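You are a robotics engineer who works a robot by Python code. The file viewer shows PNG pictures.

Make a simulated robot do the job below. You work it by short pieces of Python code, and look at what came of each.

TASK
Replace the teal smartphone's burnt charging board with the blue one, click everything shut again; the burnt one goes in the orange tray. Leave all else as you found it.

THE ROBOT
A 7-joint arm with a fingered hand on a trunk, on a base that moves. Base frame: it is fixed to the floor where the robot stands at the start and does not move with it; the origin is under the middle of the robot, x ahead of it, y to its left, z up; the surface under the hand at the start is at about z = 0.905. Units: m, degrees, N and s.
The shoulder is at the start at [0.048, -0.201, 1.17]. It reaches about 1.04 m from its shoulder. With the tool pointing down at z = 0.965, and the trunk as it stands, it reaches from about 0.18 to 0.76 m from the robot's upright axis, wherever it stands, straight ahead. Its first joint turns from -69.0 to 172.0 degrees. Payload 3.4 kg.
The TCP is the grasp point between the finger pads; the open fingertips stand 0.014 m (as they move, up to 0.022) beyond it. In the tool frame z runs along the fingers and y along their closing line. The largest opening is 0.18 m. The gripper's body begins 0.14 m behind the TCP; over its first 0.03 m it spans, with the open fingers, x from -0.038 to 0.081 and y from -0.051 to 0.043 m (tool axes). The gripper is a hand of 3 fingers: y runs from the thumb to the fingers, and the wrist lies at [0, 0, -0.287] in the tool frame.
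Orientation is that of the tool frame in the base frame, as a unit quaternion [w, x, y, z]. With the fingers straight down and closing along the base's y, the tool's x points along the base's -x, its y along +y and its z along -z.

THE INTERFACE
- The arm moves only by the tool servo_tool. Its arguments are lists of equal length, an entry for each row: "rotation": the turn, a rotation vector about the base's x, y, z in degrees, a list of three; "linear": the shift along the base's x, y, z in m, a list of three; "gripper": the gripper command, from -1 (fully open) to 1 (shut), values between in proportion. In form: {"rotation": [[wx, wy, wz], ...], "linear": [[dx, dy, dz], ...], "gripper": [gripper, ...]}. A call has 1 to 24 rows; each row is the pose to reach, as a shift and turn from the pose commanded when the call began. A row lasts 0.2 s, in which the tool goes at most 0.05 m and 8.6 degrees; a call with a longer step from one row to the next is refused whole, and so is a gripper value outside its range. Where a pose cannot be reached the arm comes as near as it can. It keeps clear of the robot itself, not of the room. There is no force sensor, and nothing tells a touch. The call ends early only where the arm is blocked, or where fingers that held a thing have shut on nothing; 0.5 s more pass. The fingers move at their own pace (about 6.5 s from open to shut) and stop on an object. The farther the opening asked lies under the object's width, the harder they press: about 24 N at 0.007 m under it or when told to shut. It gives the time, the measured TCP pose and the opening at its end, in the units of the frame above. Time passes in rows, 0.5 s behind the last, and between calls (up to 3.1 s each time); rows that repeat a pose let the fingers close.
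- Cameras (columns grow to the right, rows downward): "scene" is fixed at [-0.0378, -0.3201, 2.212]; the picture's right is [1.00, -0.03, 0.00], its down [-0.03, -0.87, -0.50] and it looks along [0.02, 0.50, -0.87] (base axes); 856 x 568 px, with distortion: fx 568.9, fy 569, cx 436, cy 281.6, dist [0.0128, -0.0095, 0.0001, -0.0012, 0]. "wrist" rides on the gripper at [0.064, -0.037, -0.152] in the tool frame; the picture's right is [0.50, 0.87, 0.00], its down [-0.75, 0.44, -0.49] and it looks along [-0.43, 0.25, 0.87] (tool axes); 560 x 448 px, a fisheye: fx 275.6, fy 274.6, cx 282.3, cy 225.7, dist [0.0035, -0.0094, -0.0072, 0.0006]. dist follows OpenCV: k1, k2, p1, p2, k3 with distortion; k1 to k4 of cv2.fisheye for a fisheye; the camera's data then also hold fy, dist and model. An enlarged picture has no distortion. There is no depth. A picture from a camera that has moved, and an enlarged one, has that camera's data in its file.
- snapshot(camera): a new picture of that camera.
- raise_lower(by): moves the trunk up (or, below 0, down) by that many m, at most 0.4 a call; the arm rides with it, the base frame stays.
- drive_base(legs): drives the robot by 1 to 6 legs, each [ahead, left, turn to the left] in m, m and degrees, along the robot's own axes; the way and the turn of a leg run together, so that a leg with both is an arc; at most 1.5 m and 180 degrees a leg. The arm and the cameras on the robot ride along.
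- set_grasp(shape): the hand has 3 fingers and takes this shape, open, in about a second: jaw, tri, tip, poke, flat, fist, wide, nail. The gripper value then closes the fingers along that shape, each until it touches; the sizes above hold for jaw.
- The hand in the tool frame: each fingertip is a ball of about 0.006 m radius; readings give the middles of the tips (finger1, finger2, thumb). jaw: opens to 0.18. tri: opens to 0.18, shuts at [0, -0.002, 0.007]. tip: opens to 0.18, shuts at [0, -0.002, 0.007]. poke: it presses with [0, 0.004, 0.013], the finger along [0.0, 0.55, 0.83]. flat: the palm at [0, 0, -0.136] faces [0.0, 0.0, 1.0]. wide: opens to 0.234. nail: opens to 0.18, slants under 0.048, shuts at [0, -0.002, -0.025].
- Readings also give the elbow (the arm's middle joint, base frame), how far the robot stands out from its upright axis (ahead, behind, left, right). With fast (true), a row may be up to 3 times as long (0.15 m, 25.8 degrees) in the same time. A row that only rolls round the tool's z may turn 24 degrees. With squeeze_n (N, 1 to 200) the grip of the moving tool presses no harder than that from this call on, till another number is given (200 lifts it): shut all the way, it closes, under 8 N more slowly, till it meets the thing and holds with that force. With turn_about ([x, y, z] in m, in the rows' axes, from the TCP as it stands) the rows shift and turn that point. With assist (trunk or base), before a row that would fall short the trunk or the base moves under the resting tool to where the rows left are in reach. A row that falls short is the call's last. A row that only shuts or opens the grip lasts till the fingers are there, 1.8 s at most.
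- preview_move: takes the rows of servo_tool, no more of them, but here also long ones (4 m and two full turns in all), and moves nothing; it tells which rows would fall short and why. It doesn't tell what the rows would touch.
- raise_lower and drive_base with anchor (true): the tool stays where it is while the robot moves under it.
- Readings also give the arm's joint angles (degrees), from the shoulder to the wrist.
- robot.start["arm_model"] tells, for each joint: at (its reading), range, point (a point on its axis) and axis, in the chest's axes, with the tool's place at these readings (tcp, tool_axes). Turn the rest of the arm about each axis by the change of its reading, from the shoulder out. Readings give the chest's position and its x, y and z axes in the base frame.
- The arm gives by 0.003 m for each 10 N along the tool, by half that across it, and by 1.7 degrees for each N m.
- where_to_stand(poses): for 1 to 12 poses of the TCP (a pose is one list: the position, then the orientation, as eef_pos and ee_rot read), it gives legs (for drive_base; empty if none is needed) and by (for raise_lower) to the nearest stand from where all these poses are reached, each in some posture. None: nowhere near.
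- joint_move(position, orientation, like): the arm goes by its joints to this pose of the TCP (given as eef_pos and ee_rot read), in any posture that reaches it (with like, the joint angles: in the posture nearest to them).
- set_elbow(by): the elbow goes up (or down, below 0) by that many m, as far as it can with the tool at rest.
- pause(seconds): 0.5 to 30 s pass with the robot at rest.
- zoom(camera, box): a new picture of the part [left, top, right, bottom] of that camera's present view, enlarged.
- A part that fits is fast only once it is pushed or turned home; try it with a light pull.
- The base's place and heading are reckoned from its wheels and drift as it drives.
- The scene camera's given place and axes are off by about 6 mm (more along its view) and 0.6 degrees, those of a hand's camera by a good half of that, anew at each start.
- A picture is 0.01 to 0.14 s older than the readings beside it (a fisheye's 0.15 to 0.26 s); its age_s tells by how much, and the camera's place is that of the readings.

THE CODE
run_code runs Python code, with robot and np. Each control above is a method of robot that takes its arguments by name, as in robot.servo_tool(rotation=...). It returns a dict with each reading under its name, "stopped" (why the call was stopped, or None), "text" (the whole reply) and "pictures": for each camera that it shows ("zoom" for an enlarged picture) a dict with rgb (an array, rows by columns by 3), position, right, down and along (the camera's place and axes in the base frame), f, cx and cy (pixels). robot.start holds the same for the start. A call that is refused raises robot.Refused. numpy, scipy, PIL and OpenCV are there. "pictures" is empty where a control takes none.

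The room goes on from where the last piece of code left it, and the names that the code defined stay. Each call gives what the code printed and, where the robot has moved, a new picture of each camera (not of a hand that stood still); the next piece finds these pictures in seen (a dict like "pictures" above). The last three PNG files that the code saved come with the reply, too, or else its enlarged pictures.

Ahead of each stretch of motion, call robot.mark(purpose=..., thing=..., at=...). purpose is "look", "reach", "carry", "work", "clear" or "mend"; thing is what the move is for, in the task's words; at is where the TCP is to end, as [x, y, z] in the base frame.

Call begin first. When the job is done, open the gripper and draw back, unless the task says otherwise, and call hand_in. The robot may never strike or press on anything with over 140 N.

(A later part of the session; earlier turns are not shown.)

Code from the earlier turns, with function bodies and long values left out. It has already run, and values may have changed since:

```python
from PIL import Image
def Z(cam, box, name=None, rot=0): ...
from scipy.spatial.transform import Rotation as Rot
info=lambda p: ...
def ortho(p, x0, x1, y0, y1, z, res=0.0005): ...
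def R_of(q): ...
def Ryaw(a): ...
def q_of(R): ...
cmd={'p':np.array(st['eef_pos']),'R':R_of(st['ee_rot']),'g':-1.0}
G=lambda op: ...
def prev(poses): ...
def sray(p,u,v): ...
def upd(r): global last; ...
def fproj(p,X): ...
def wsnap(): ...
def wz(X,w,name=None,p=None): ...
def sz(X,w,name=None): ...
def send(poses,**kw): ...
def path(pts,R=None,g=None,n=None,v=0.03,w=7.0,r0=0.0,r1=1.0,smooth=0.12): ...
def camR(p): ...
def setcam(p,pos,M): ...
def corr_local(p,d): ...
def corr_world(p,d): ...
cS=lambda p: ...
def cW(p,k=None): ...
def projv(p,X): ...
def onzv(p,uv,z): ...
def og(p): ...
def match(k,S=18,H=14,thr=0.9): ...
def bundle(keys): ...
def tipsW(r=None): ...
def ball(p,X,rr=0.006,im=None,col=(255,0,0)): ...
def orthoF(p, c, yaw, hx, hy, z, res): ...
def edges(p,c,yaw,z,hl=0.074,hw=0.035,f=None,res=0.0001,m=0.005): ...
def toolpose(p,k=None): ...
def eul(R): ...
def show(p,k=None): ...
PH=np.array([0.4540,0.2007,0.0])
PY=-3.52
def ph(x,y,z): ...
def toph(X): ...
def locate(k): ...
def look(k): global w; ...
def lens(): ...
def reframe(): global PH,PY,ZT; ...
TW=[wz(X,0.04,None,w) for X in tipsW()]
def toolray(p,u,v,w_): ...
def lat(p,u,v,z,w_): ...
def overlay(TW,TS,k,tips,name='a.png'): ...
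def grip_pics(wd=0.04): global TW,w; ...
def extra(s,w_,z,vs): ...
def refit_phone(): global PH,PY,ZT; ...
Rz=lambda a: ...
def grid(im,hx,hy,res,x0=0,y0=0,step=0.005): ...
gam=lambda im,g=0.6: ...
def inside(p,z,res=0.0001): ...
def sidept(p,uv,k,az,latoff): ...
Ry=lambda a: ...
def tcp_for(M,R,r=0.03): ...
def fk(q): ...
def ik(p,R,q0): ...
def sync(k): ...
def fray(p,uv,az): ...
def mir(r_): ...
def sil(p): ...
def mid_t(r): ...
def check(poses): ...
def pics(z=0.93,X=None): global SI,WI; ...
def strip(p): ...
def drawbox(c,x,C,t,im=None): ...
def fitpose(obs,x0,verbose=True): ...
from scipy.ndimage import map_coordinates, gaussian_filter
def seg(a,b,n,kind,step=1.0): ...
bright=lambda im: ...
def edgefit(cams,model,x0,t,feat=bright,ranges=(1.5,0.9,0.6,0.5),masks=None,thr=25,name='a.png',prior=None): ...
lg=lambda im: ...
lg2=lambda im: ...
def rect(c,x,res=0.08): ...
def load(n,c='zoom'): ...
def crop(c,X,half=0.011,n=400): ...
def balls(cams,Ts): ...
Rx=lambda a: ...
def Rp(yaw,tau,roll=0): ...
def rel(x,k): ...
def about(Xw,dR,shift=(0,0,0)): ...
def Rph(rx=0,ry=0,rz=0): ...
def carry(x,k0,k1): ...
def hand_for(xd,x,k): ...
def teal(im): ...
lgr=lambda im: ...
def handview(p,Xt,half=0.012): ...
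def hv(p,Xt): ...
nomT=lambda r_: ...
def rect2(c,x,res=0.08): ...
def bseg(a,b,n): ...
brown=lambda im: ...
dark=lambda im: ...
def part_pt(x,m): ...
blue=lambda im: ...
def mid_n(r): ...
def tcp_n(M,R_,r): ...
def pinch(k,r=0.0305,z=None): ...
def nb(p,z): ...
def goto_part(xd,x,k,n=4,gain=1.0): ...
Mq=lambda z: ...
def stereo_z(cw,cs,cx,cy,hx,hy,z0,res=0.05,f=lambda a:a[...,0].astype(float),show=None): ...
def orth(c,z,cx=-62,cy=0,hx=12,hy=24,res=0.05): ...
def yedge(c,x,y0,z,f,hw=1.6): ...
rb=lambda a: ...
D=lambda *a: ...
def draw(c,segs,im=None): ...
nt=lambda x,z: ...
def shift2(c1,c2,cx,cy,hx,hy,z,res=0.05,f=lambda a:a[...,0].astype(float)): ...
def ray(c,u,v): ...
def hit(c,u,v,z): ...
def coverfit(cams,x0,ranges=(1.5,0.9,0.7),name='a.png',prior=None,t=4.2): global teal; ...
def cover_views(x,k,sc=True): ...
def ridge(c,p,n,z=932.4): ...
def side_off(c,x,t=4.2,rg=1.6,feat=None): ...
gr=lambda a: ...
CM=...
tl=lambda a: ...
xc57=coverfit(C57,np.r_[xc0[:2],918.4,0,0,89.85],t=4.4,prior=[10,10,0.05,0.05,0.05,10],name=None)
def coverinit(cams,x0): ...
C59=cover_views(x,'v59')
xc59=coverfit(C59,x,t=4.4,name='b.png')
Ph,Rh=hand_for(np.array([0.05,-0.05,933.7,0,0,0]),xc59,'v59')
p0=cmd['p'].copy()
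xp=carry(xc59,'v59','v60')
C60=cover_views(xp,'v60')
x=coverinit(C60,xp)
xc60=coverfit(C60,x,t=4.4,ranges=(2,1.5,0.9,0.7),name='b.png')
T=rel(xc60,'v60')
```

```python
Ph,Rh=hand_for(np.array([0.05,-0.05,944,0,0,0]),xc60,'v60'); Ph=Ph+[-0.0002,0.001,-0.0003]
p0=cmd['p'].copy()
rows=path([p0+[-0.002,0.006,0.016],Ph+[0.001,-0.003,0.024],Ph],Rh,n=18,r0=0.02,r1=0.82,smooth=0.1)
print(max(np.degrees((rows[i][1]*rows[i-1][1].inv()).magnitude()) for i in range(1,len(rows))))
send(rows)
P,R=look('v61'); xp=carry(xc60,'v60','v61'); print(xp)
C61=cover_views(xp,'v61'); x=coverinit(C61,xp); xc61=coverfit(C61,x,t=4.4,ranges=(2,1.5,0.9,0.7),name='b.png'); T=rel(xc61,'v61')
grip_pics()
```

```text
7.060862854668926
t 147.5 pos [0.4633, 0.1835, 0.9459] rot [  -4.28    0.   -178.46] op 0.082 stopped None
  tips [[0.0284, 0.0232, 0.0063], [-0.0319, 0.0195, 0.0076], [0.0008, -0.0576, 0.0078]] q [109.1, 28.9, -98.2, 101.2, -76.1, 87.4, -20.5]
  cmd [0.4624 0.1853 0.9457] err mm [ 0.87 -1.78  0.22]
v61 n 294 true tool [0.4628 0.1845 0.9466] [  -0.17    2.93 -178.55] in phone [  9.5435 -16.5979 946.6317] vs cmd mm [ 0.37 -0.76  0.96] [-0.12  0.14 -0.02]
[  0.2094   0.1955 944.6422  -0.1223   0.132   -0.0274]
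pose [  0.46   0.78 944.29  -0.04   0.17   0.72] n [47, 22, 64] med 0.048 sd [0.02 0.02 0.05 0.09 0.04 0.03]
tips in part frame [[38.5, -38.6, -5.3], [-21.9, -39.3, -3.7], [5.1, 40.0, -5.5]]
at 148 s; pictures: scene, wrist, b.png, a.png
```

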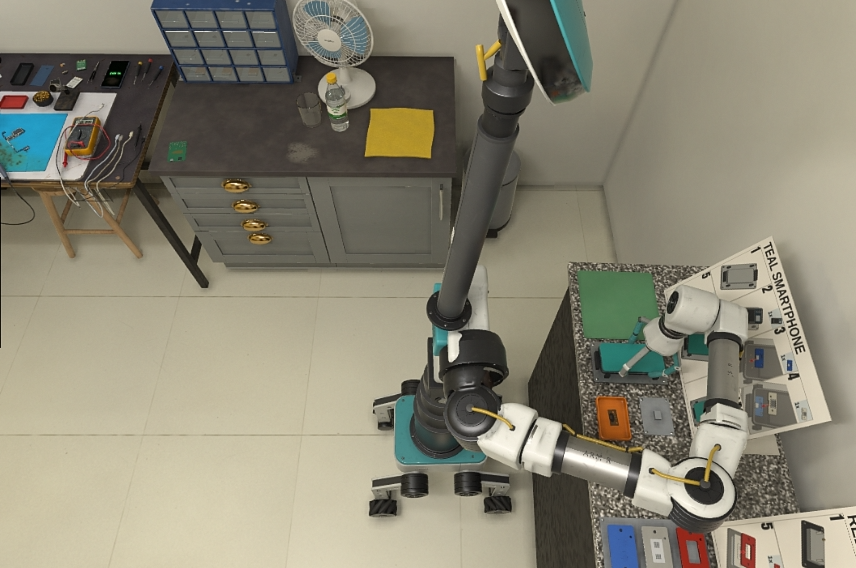

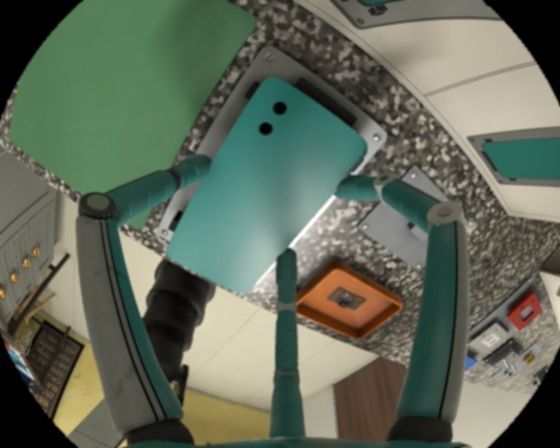

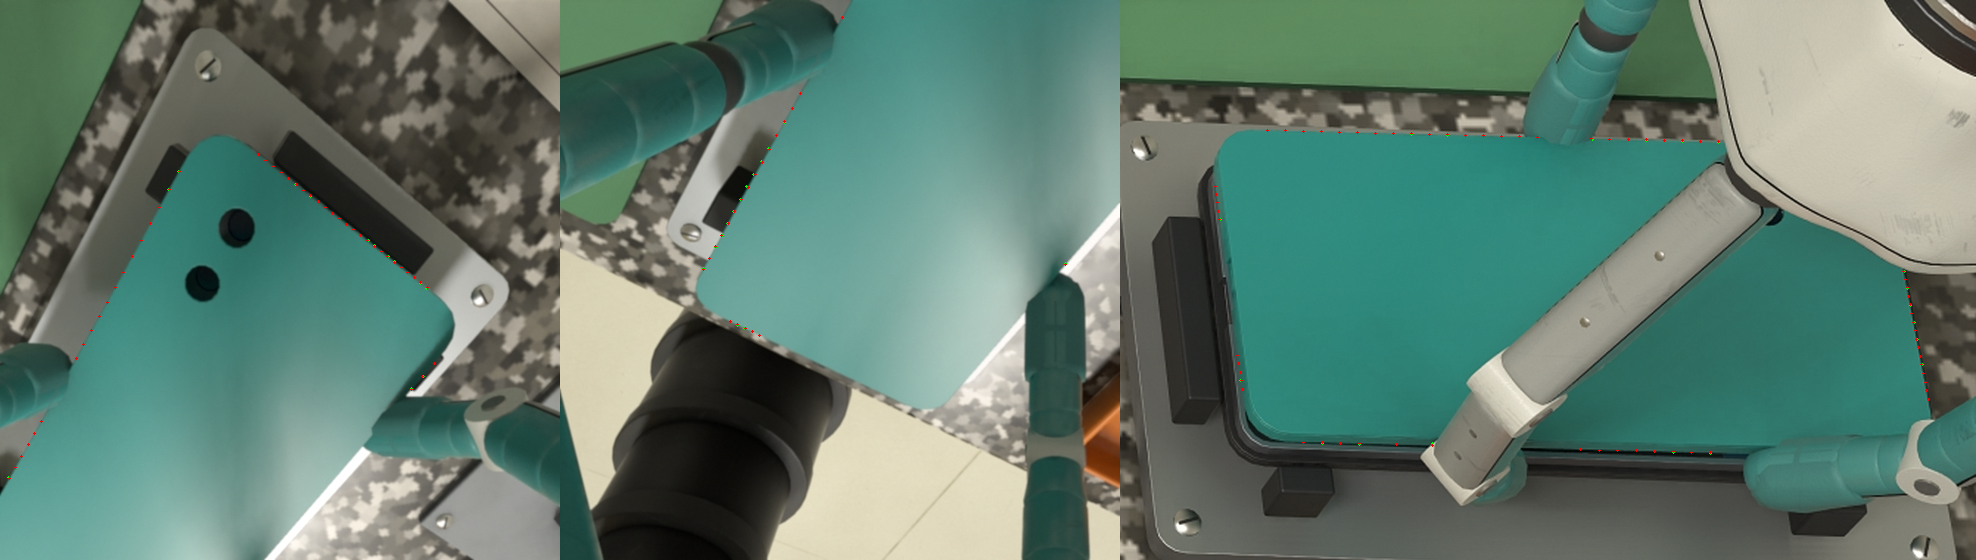

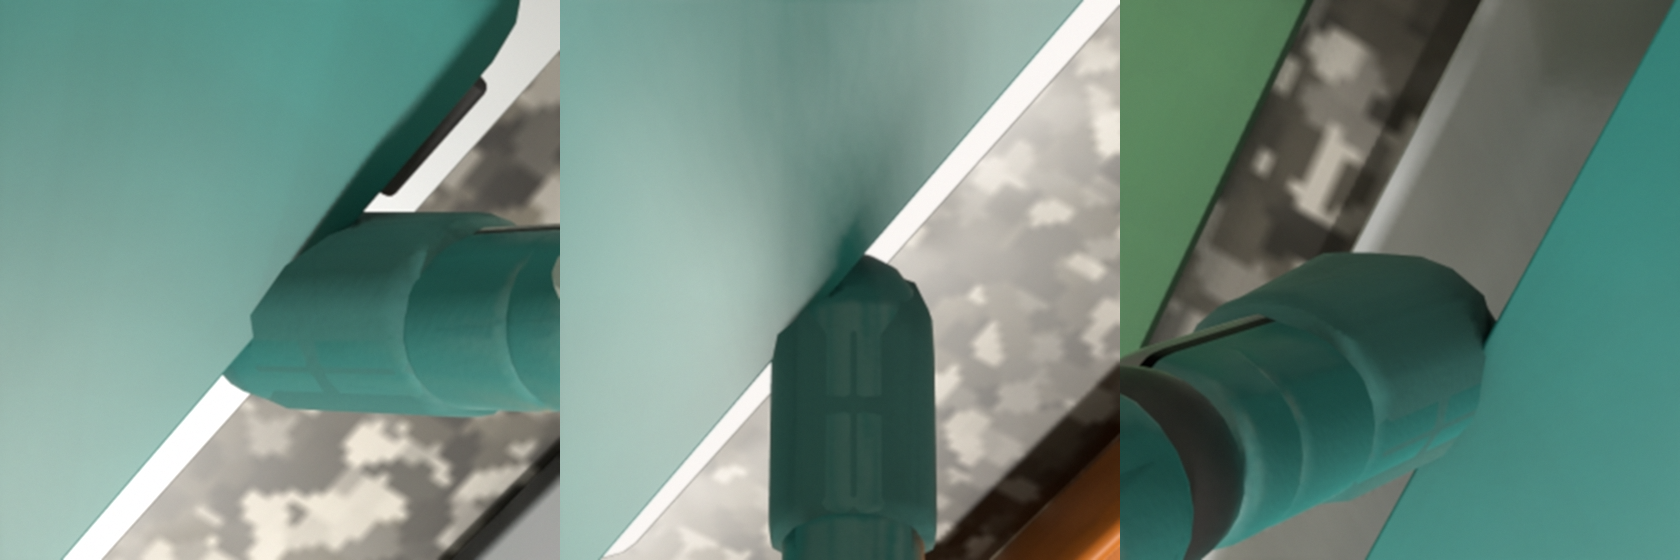

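```python
Pn,Rn=goto_part([0.0,-0.15,938.2,0,0,-0.1],xc61,'v61'); print((Pn-cmd['p'])*1000)
send(path([Pn+[0,0,0.003],Pn],Rn,n=5,r1=0.6))
P,R=look('v62'); xp=carry(xc61,'v61','v62'); print(xp)
C62=cover_views(xp,'v62'); xc62=coverfit(C62,xp,t=4.4,ranges=(2,1.5,0.9,0.7),name='b.png'); T=rel(xc62,'v62')
grip_pics()
```

```text
[-0.7818 -1.0114 -6.0734]
t 149.1 pos [0.4613, 0.1824, 0.9431] rot [  -3.76   -0.18 -178.93] op 0.0831 stopped None
  tips [[0.0299, 0.0228, 0.0058], [-0.0319, 0.0195, 0.0076], [0.0008, -0.0576, 0.0078]] q [108.9, 29.0, -98.4, 101.7, -76.7, 87.0, -19.6]
  cmd [0.4616 0.1843 0.9396] err mm [-0.35 -1.87  3.5 ]
v62 n 298 true tool [0.462 0.184 0.943] [  -0.24    2.47 -179.06] in phone [  8.8157 -17.1763 942.9523] vs cmd mm [ 0.39 -0.29  3.35] [-0.25 -0.15  0.28]
[ -0.0904   0.2753 940.5157  -0.1084  -0.293    0.2113]
pose [ -0.37   1.09 940.8   -0.81  -1.85   0.01] n [49, 28, 60] med 0.097 sd [0.03 0.02 0.05 0.11 0.05 0.03]
tips in part frame [[40.3, -38.7, -6.7], [-21.6, -40.1, -3.9], [5.1, 39.3, -5.5]]
at 149 s; pictures: scene, wrist, b.png, a.png
```

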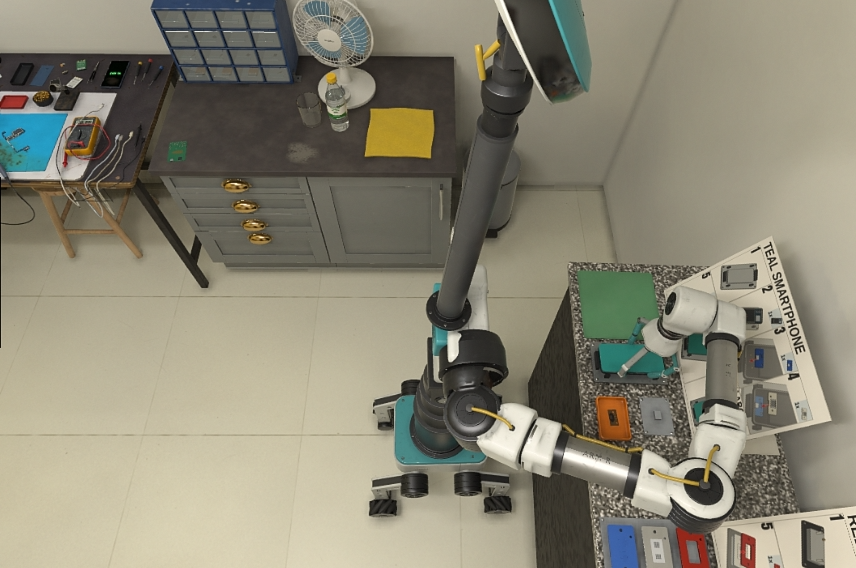

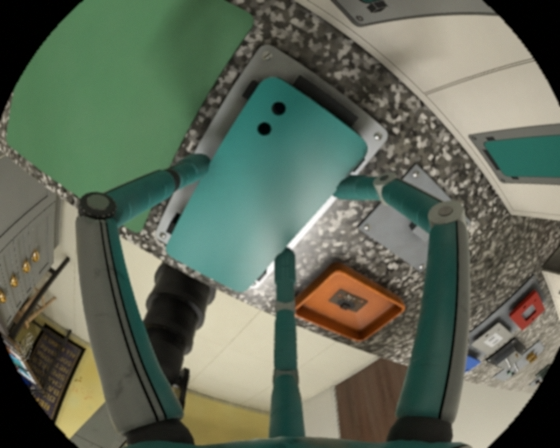

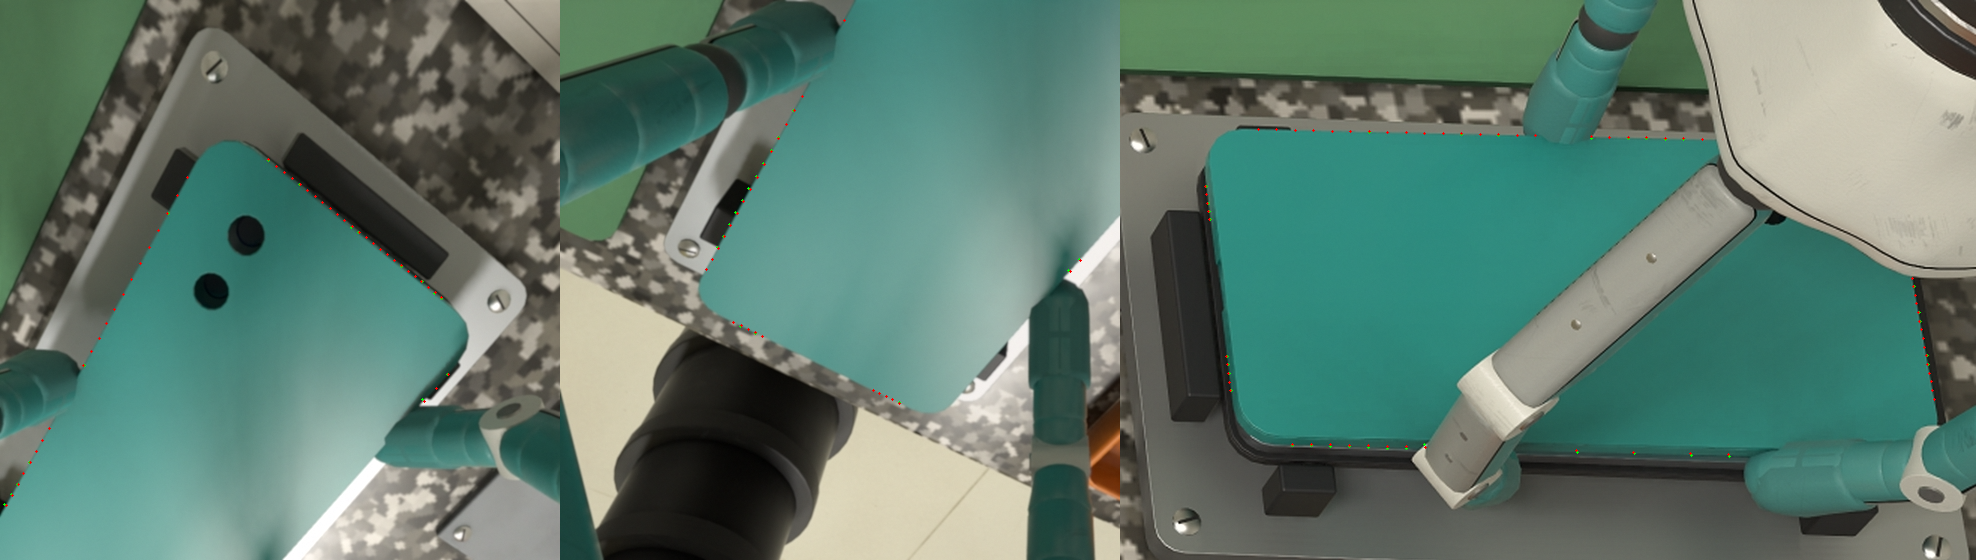

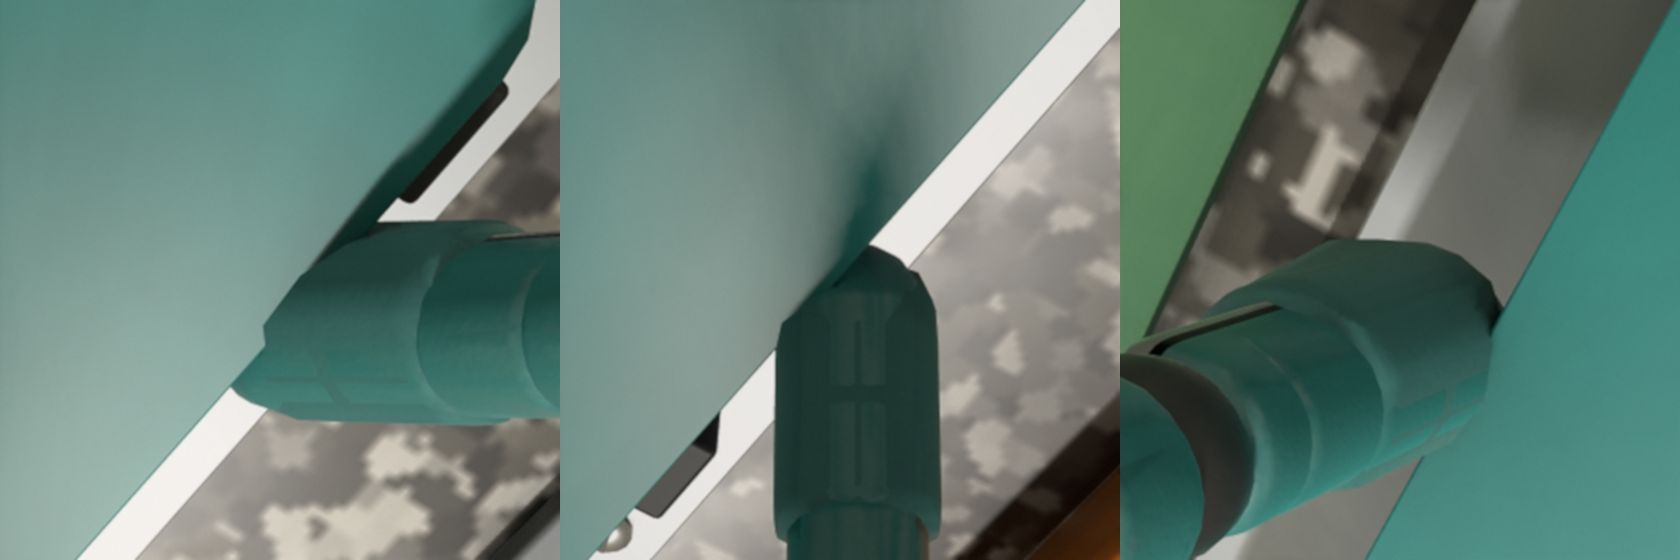

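```python
Pn,Rn=hand_for(np.array([0.0,-1.0,944.8,0,-5,-0.8]),xc61,'v61'); Pn=Pn-[0.00037,-0.0005,0.0005]; print((Pn-cmd['p'])*1000)
send(path([Pn],Rn,n=6),squeeze_n=4)
P,R=look('v63'); xp=carry(xc61,'v61','v63'); print(xp)
C63=cover_views(xp,'v63'); x=coverinit(C63,xp); xc63=coverfit(C63,x,t=4.4,ranges=(2.5,2,1.5,0.9,0.7),name='b.png'); T=rel(xc63,'v63')
grip_pics()
```

```text
[-0.5094 -1.1888  7.8192]
t 150.8 pos [0.4618, 0.1805, 0.9467] rot [   3.41   -0.54 -179.62] op 0.0856 stopped None
  tips [[0.032, 0.0242, 0.007], [-0.0362, 0.0207, 0.0063], [0.0008, -0.0576, 0.0078]] q [110.6, 29.8, -98.2, 105.8, -79.9, 85.8, -15.4]
  cmd [0.4611 0.1831 0.9474] err mm [ 0.66 -2.58 -0.72]
v63 n 286 true tool [0.461  0.182  0.9473] [  -0.41   -2.11 -179.74] in phone [  7.8978 -19.2622 947.3406] vs cmd mm [-0.14 -1.13 -0.08] [   0.02    0.12 -359.65]
[ -0.5866  -1.7067 944.2368  -0.0046  -4.8765  -0.448 ]
pose [  0.45  -1.13 944.03   0.02  -4.45   0.47] n [48, 29, 63] med 0.131 sd [0.03 0.03 0.07 0.13 0.07 0.03]
tips in part frame [[40.5, -40.6, -5.5], [-27.7, -40.9, -2.0], [4.8, 39.3, -5.3]]
at 151 s; pictures: scene, wrist, b.png, a.png
```

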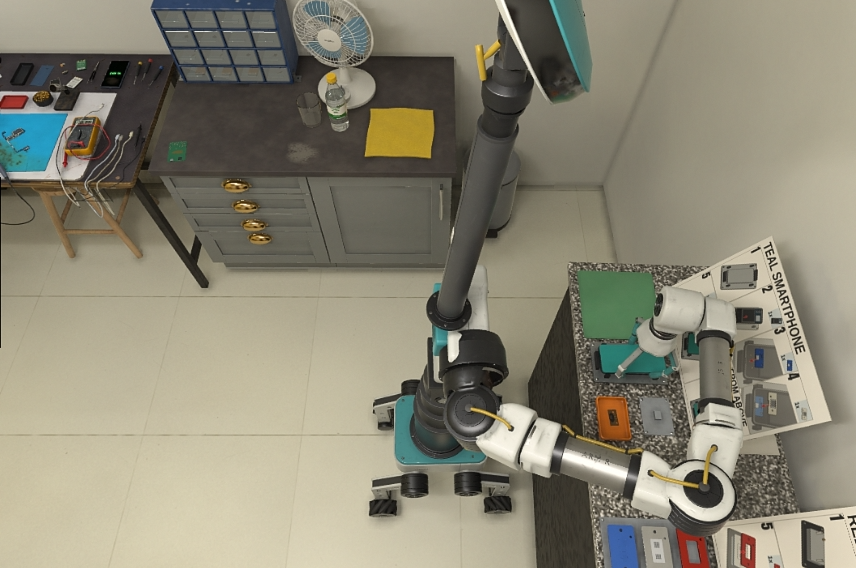

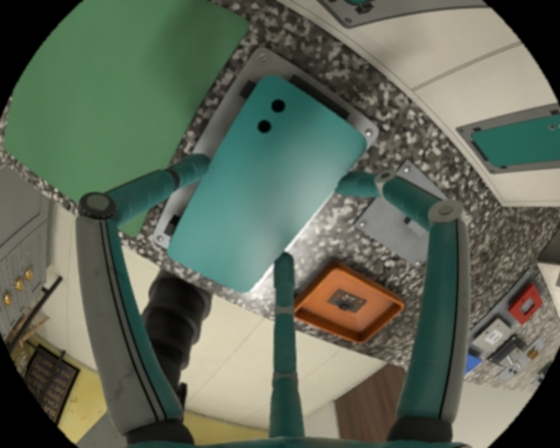

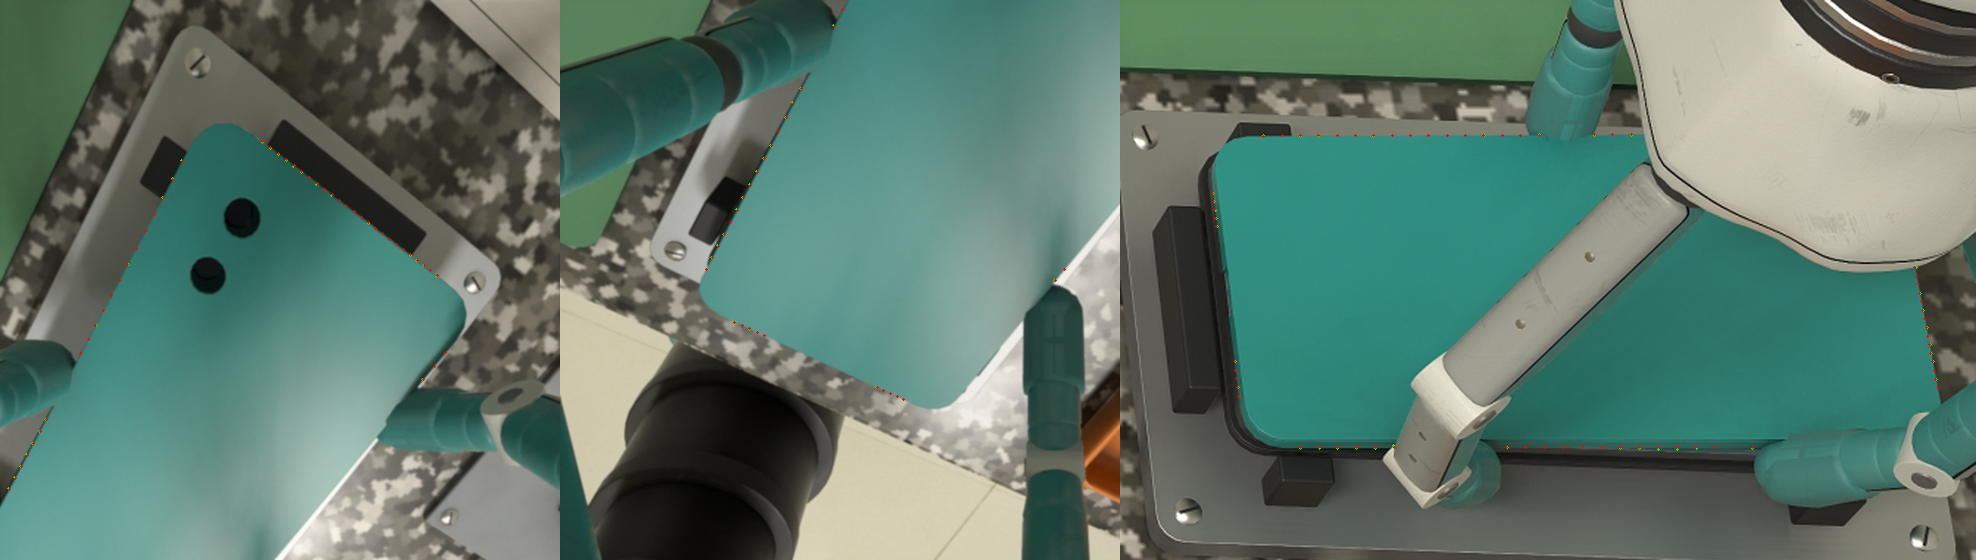

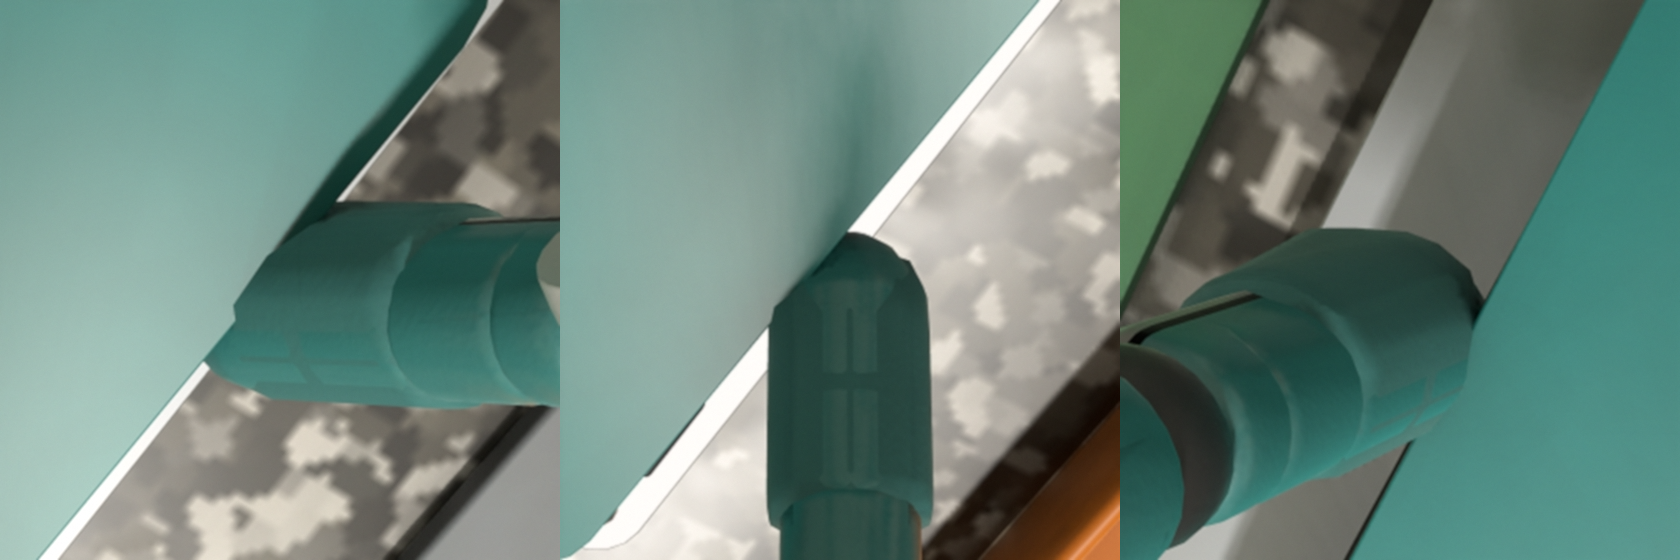

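```python
def ends(x): print('skirt ends',np.round(toph(part_pt(x,[-73.8,0,-4.4]))*1000,2),np.round(toph(part_pt(x,[73.8,0,-4.4]))*1000,2))
for c_ in C63: print(side_off(c_,xc63,4.4))
ends(xc63)
Pn,Rn=goto_part([-1.1,-0.3,942.9,0,-4.5,-0.2],xc63,'v63'); print((Pn-cmd['p'])*1000)
send(path([Pn],Rn,n=3))
P,R=look('v64'); xp=carry(xc63,'v63','v64'); print(xp)
C64=cover_views(xp,'v64'); xc64=coverfit(C64,xp,t=4.4,ranges=(2,1.5,0.9,0.7),name='b.png'); T=rel(xc64,'v64'); ends(xc64)
for c_ in C64: print(side_off(c_,xc64,4.4))
Z('scene',[588,342,636,378],'a.png');
```

```text
{'L^': (0.06, 20), 'R^': (0.09, 14), 'T_': (-0.1, 25)}
{'L^': (0.18, 16), 'R^': (0.06, 13), 'B^': (0.08, 10)}
{'L^': (-0.06, 17), 'R_': (0.22, 20), 'T^': (0.16, 14), 'B_': (-0.13, 10)}
skirt ends [-72.78  -1.73 933.92] [ 74.37  -0.51 945.38]
[-1.7223  0.846  -1.1214]
t 151.6 pos [0.461, 0.1816, 0.9463] rot [ -3.23   1.08 179.28] op 0.085 stopped None
  tips [[0.0313, 0.0246, 0.0073], [-0.0364, 0.0218, 0.0059], [0.0008, -0.0576, 0.0078]] q [110.6, 29.3, -98.4, 105.7, -79.9, 86.0, -14.1]
  cmd [0.4594 0.1839 0.9463] err mm [ 1.58 -2.32  0.  ]
v64 n 283 true tool [0.4604 0.1829 0.9465] [ -0.39  -2.08 179.71] in phone [  7.2159 -18.3076 946.5259] vs cmd mm [ 0.96 -0.98  0.23] [0.09 0.18 0.48]
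[ -0.055   -0.0985 943.2374   0.0683  -4.4285  -0.0833]
pose [ -0.2   -1.12 942.94  -0.16  -4.37  -0.45] n [52, 29, 65] med 0.099 sd [0.03 0.02 0.06 0.11 0.06 0.03]
tips in part frame [[40.3, -39.7, -5.6], [-27.4, -41.2, -1.5], [4.7, 40.4, -4.8]]
skirt ends [-73.45  -0.55 932.93] [ 73.72  -1.72 944.17]
{'L^': (0.1, 22), 'R^': (0.26, 13), 'T_': (-0.04, 25)}
{'L^': (0.09, 16), 'R^': (0.15, 14), 'B^': (0.15, 10)}
{'L^': (-0.11, 18), 'R_': (0.14, 20), 'T^': (0.06, 16), 'B_': (-0.04, 10)}
at 152 s; pictures: scene, wrist, b.png, a.png
```

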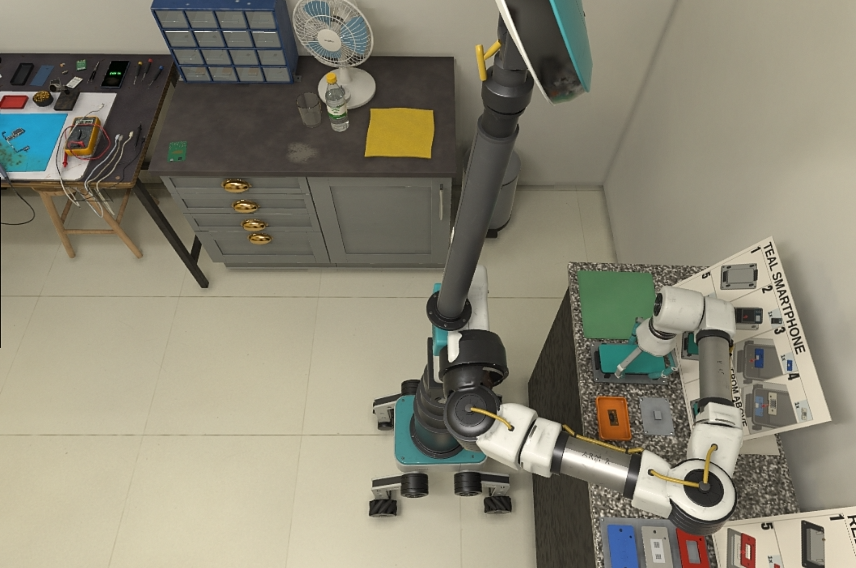

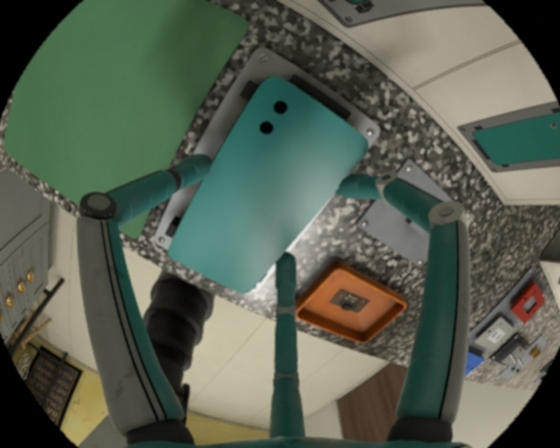

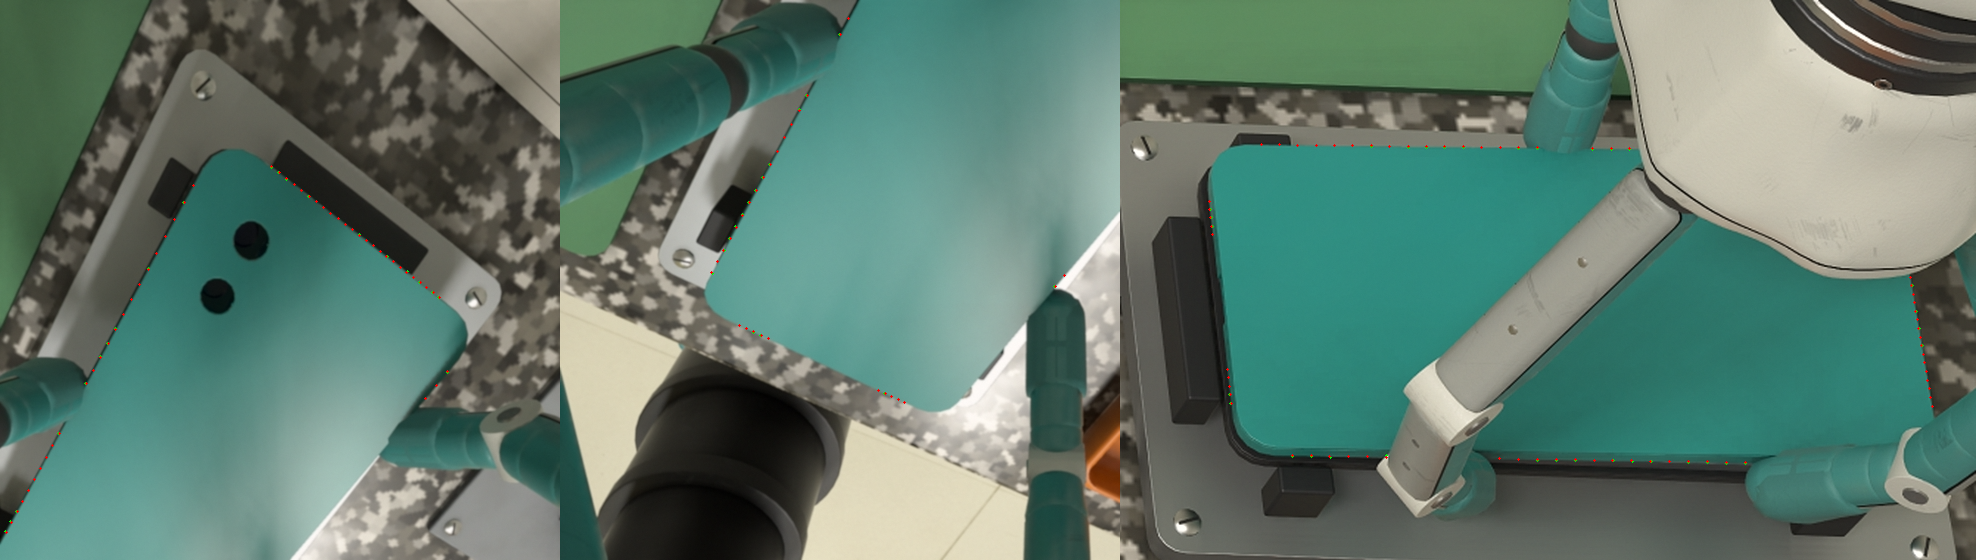

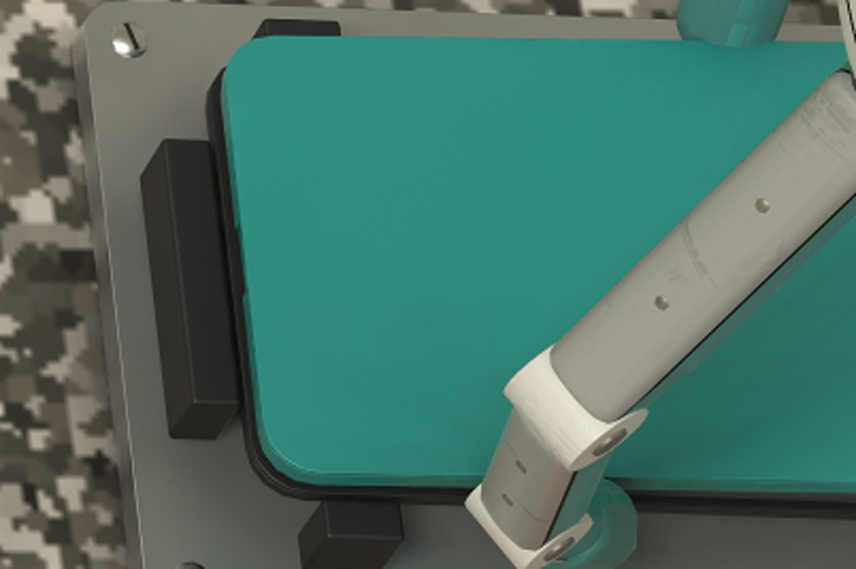

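```python
p0=cmd['p'].copy()
send([(p0+D(*d),cmd['R'],cmd['g']) for d in ((-0.6,0.4,0),(-0.8,0.5,-0.3),(-0.8,0.5,-1.2),(-0.8,0.5,-2.2),(-0.8,0.5,-2.8))])
P,R=look('v65'); xp=carry(xc64,'v64','v65'); print(xp)
C65=cover_views(xp,'v65'); xc65=coverfit(C65,xp,t=4.4,ranges=(2,1.5,0.9,0.7),name='b.png'); T=rel(xc65,'v65'); ends(xc65); print(T)
Z('scene',[588,342,636,378],'a.png');
```

```text
t 153.0 pos [0.4597, 0.1825, 0.943] rot [ -3.4    1.25 179.16] op 0.0854 stopped None
  tips [[0.0317, 0.0246, 0.0073], [-0.0364, 0.0218, 0.0059], [0.0008, -0.0576, 0.0078]] q [110.4, 29.2, -98.5, 106.0, -80.2, 85.8, -13.8]
  cmd [0.4586 0.1845 0.9435] err mm [ 1.05 -1.97 -0.5 ]
v65 n 328 true tool [0.4593 0.1832 0.9437] [ -0.83  -2.02 179.24] in phone [  6.1112 -18.0785 943.7022] vs cmd mm [ 0.64 -1.23  0.2 ] [-0.35  0.24  0.01]
[ -1.1636  -0.8558 939.9888  -0.5857  -4.3438  -0.8908]
pose [ -1.11  -0.71 939.31  -0.51  -3.97  -0.66] n [46, 29, 65] med 0.053 sd [0.03 0.02 0.05 0.09 0.06 0.03]
tips in part frame [[40.5, -40.0, -4.6], [-27.5, -41.2, -0.9], [4.9, 40.2, -4.2]]
skirt ends [-74.42   0.09 929.81] [ 72.81  -1.59 940.02]
[[ 39.1609 -41.2535 937.873 ]
 [-29.0019 -41.6314 936.8219]
 [  4.518   39.3955 935.1325]]
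at 153 s; pictures: scene, wrist, b.png, a.png
```

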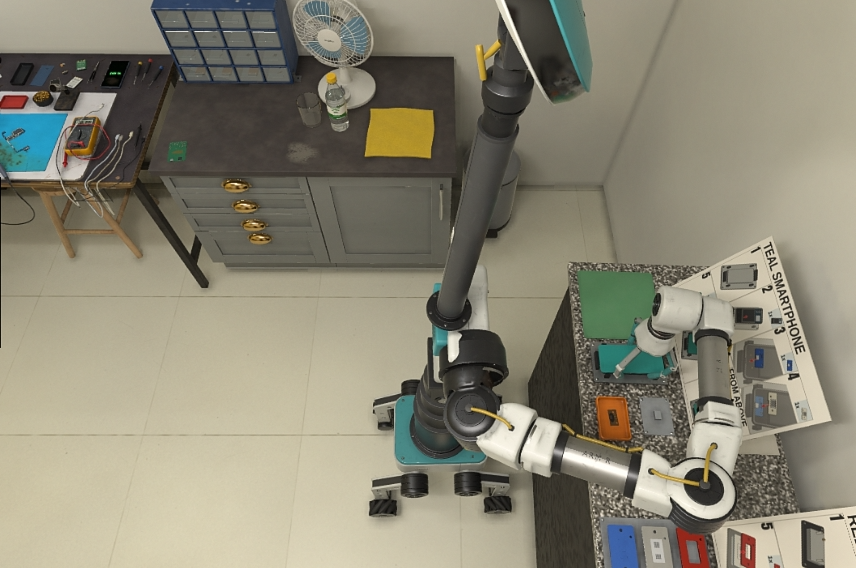

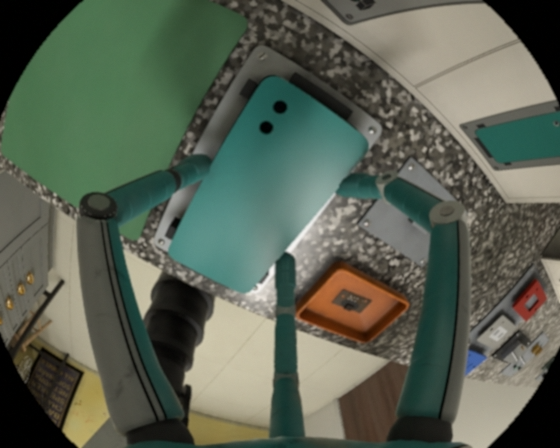

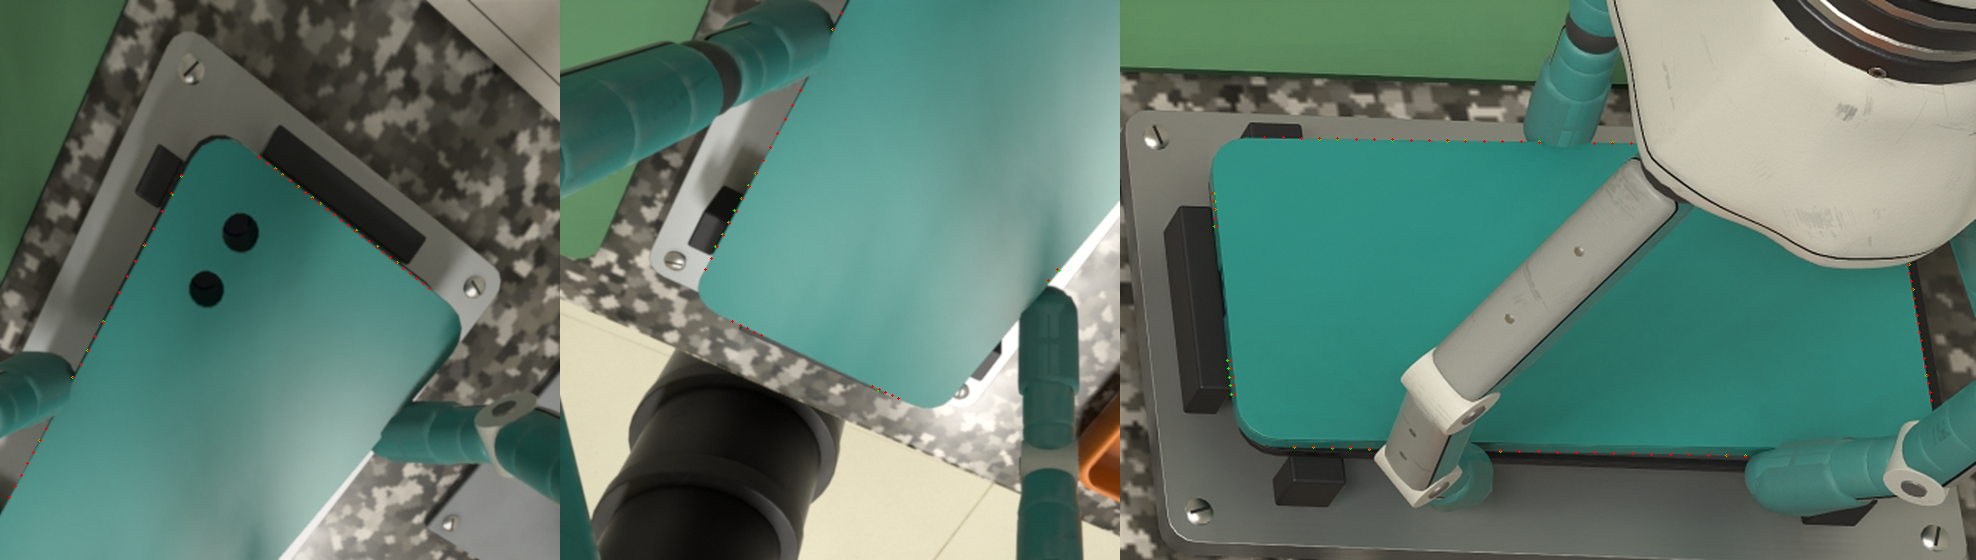

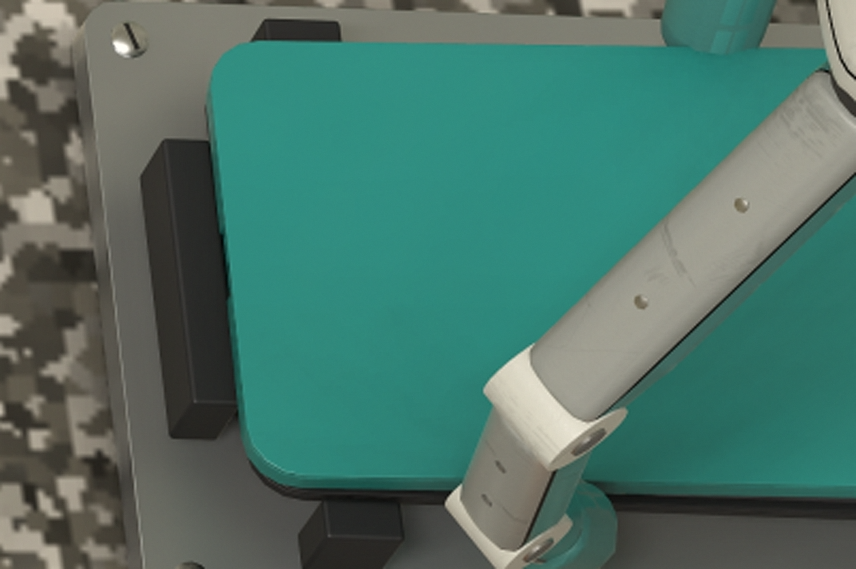

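```python
Pn,Rn=goto_part([-0.1,-0.15,936.9,-0.2,-2.2,-0.1],xc65,'v65'); print((Pn-cmd['p'])*1000)
send(path([Pn],Rn,n=5),squeeze_n=2.5)
P,R=look('v66'); xp=carry(xc65,'v65','v66'); print(xp)
C66=cover_views(xp,'v66'); xc66=coverfit(C66,xp,t=4.4,ranges=(2,1.5,0.9,0.7),name='b.png'); T=rel(xc66,'v66'); ends(xc66); print(T)
```

```text
[ 1.3457  0.5296 -2.7297]
t 154.2 pos [0.46, 0.1834, 0.9413] rot [ -0.9    0.36 179.77] op 0.087 stopped None
  tips [[0.0336, 0.0251, 0.0073], [-0.04, 0.0231, 0.0071], [0.0008, -0.0576, 0.0078]] q [109.5, 29.4, -98.3, 104.6, -79.3, 85.8, -15.7]
  cmd [0.46   0.185  0.9408] err mm [ 0.01 -1.6   0.53]
v66 n 299 true tool [0.4604 0.1844 0.9405] [ -0.27  -0.61 179.76] in phone [  7.1509 -16.8068 940.4918] vs cmd mm [ 0.41 -0.55 -0.28] [-0.22 -0.09 -0.05]
[ -0.3288   0.5314 936.4196  -0.0585  -2.5231  -0.1724]
pose [ -0.04   0.13 937.39   0.51  -3.07   0.45] n [49, 26, 65] med 0.1 sd [0.03 0.02 0.06 0.13 0.07 0.03]
tips in part frame [[41.6, -40.5, -5.6], [-31.9, -42.0, -2.2], [4.9, 40.5, -5.6]]
skirt ends [-73.5   -0.41 929.05] [ 73.89   0.75 936.95]
[[ 42.1702 -40.0312 933.6697]
 [-31.4251 -42.1223 933.0734]
 [  4.8377  40.7161 932.4298]]
at 154 s; pictures: scene, wrist, b.png
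```

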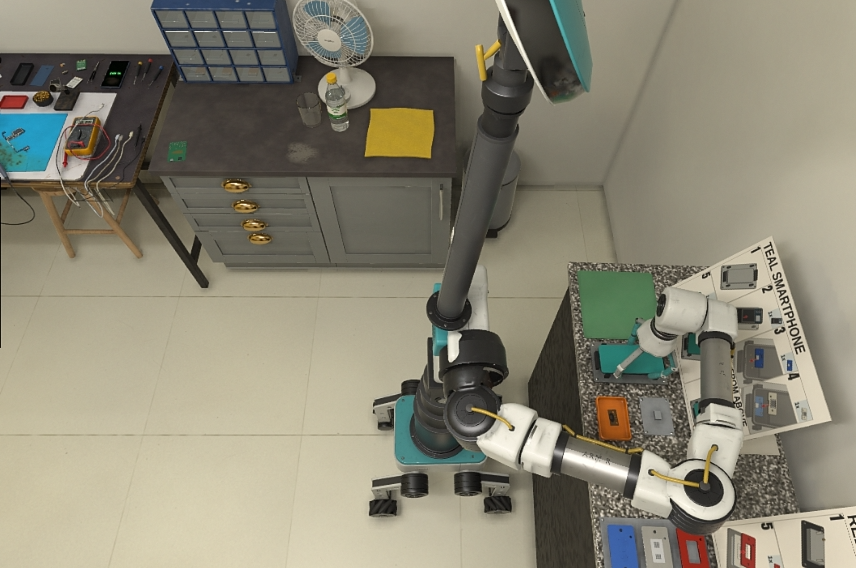

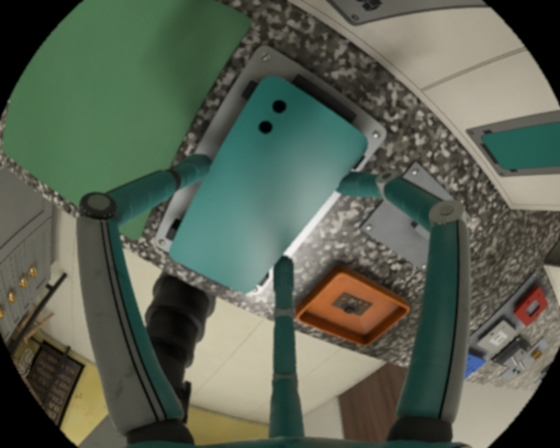

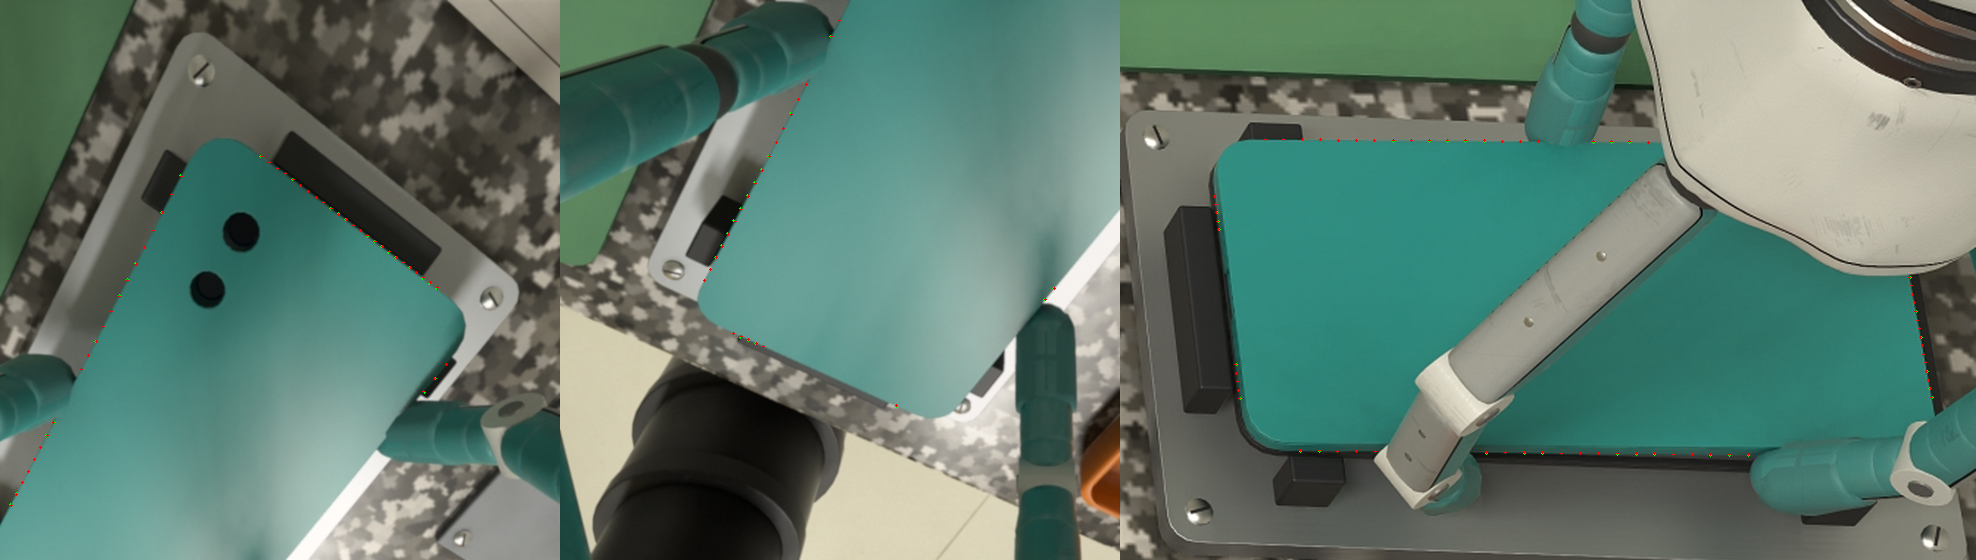

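```python
Xt=ph(0.0048,0.0407,0.933)
rows=[]
for a,dz,dy in ((-0.6,0,0),(-1.5,0.2,-0.2),(-2.4,1.0,-0.4),(-3.0,2.0,-0.5),(-3.2,2.9,-0.5),(-3.2,3.6,-0.5)):
    p_,R_=about(Xt,Rph(0,0,a),(0,dy/1000,dz/1000)); rows.append((p_,R_,G(0.112)))
robot.mark(purpose='carry',thing='back cover of the teal smartphone',at=rows[-1][0].tolist())
send(rows)
P,R=look('v67')
xp=np.array([0,0,934.8,0,-0.5,0.])
C67=cover_views(xp,'v67'); xc67=coverfit(C67,coverinit(C67,xp),t=4.4,ranges=(2,1.5,0.9,0.7),name='b.png'); T=rel(xc67,'v67'); ends(xc67); print(T)
S67=Z('scene',[585,335,675,390],'a.png')
```

```text
t 155.5 pos [0.4571, 0.1829, 0.9432] rot [ -1.06  -0.   176.79] op 0.1105 stopped None
  tips [[0.0552, 0.0302, 0.0073], [-0.0524, 0.0304, 0.0065], [-0.0004, -0.0629, 0.0072]] q [109.8, 29.7, -98.2, 105.2, -78.9, 85.8, -12.5]
  cmd [0.4568 0.1847 0.9444] err mm [ 0.32 -1.77 -1.17]
v67 n 199 true tool [0.4573 0.1836 0.9429] [ -0.07  -0.49 176.8 ] in phone [  4.0974 -17.8092 942.891 ] vs cmd mm [ 0.51 -1.04 -1.48] [0.01 0.03 0.19]
pose [  0.34  -0.01 934.64   0.18   0.01   0.28] n [60, 27, 74] med 0.055 sd [0.02 0.02 0.05 0.08 0.05 0.03]
tips in part frame [[58.9, -48.1, 1.6], [-48.7, -48.2, 1.5], [3.4, 45.1, 0.9]]
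skirt ends [-73.46  -0.36 930.25] [ 74.14   0.36 930.23]
[[ 59.475  -47.7982 936.0831]
 [-48.1263 -48.4181 935.9665]
 [  3.5134  45.0839 935.643 ]]
at 156 s; pictures: scene, wrist, b.png, a.png
```

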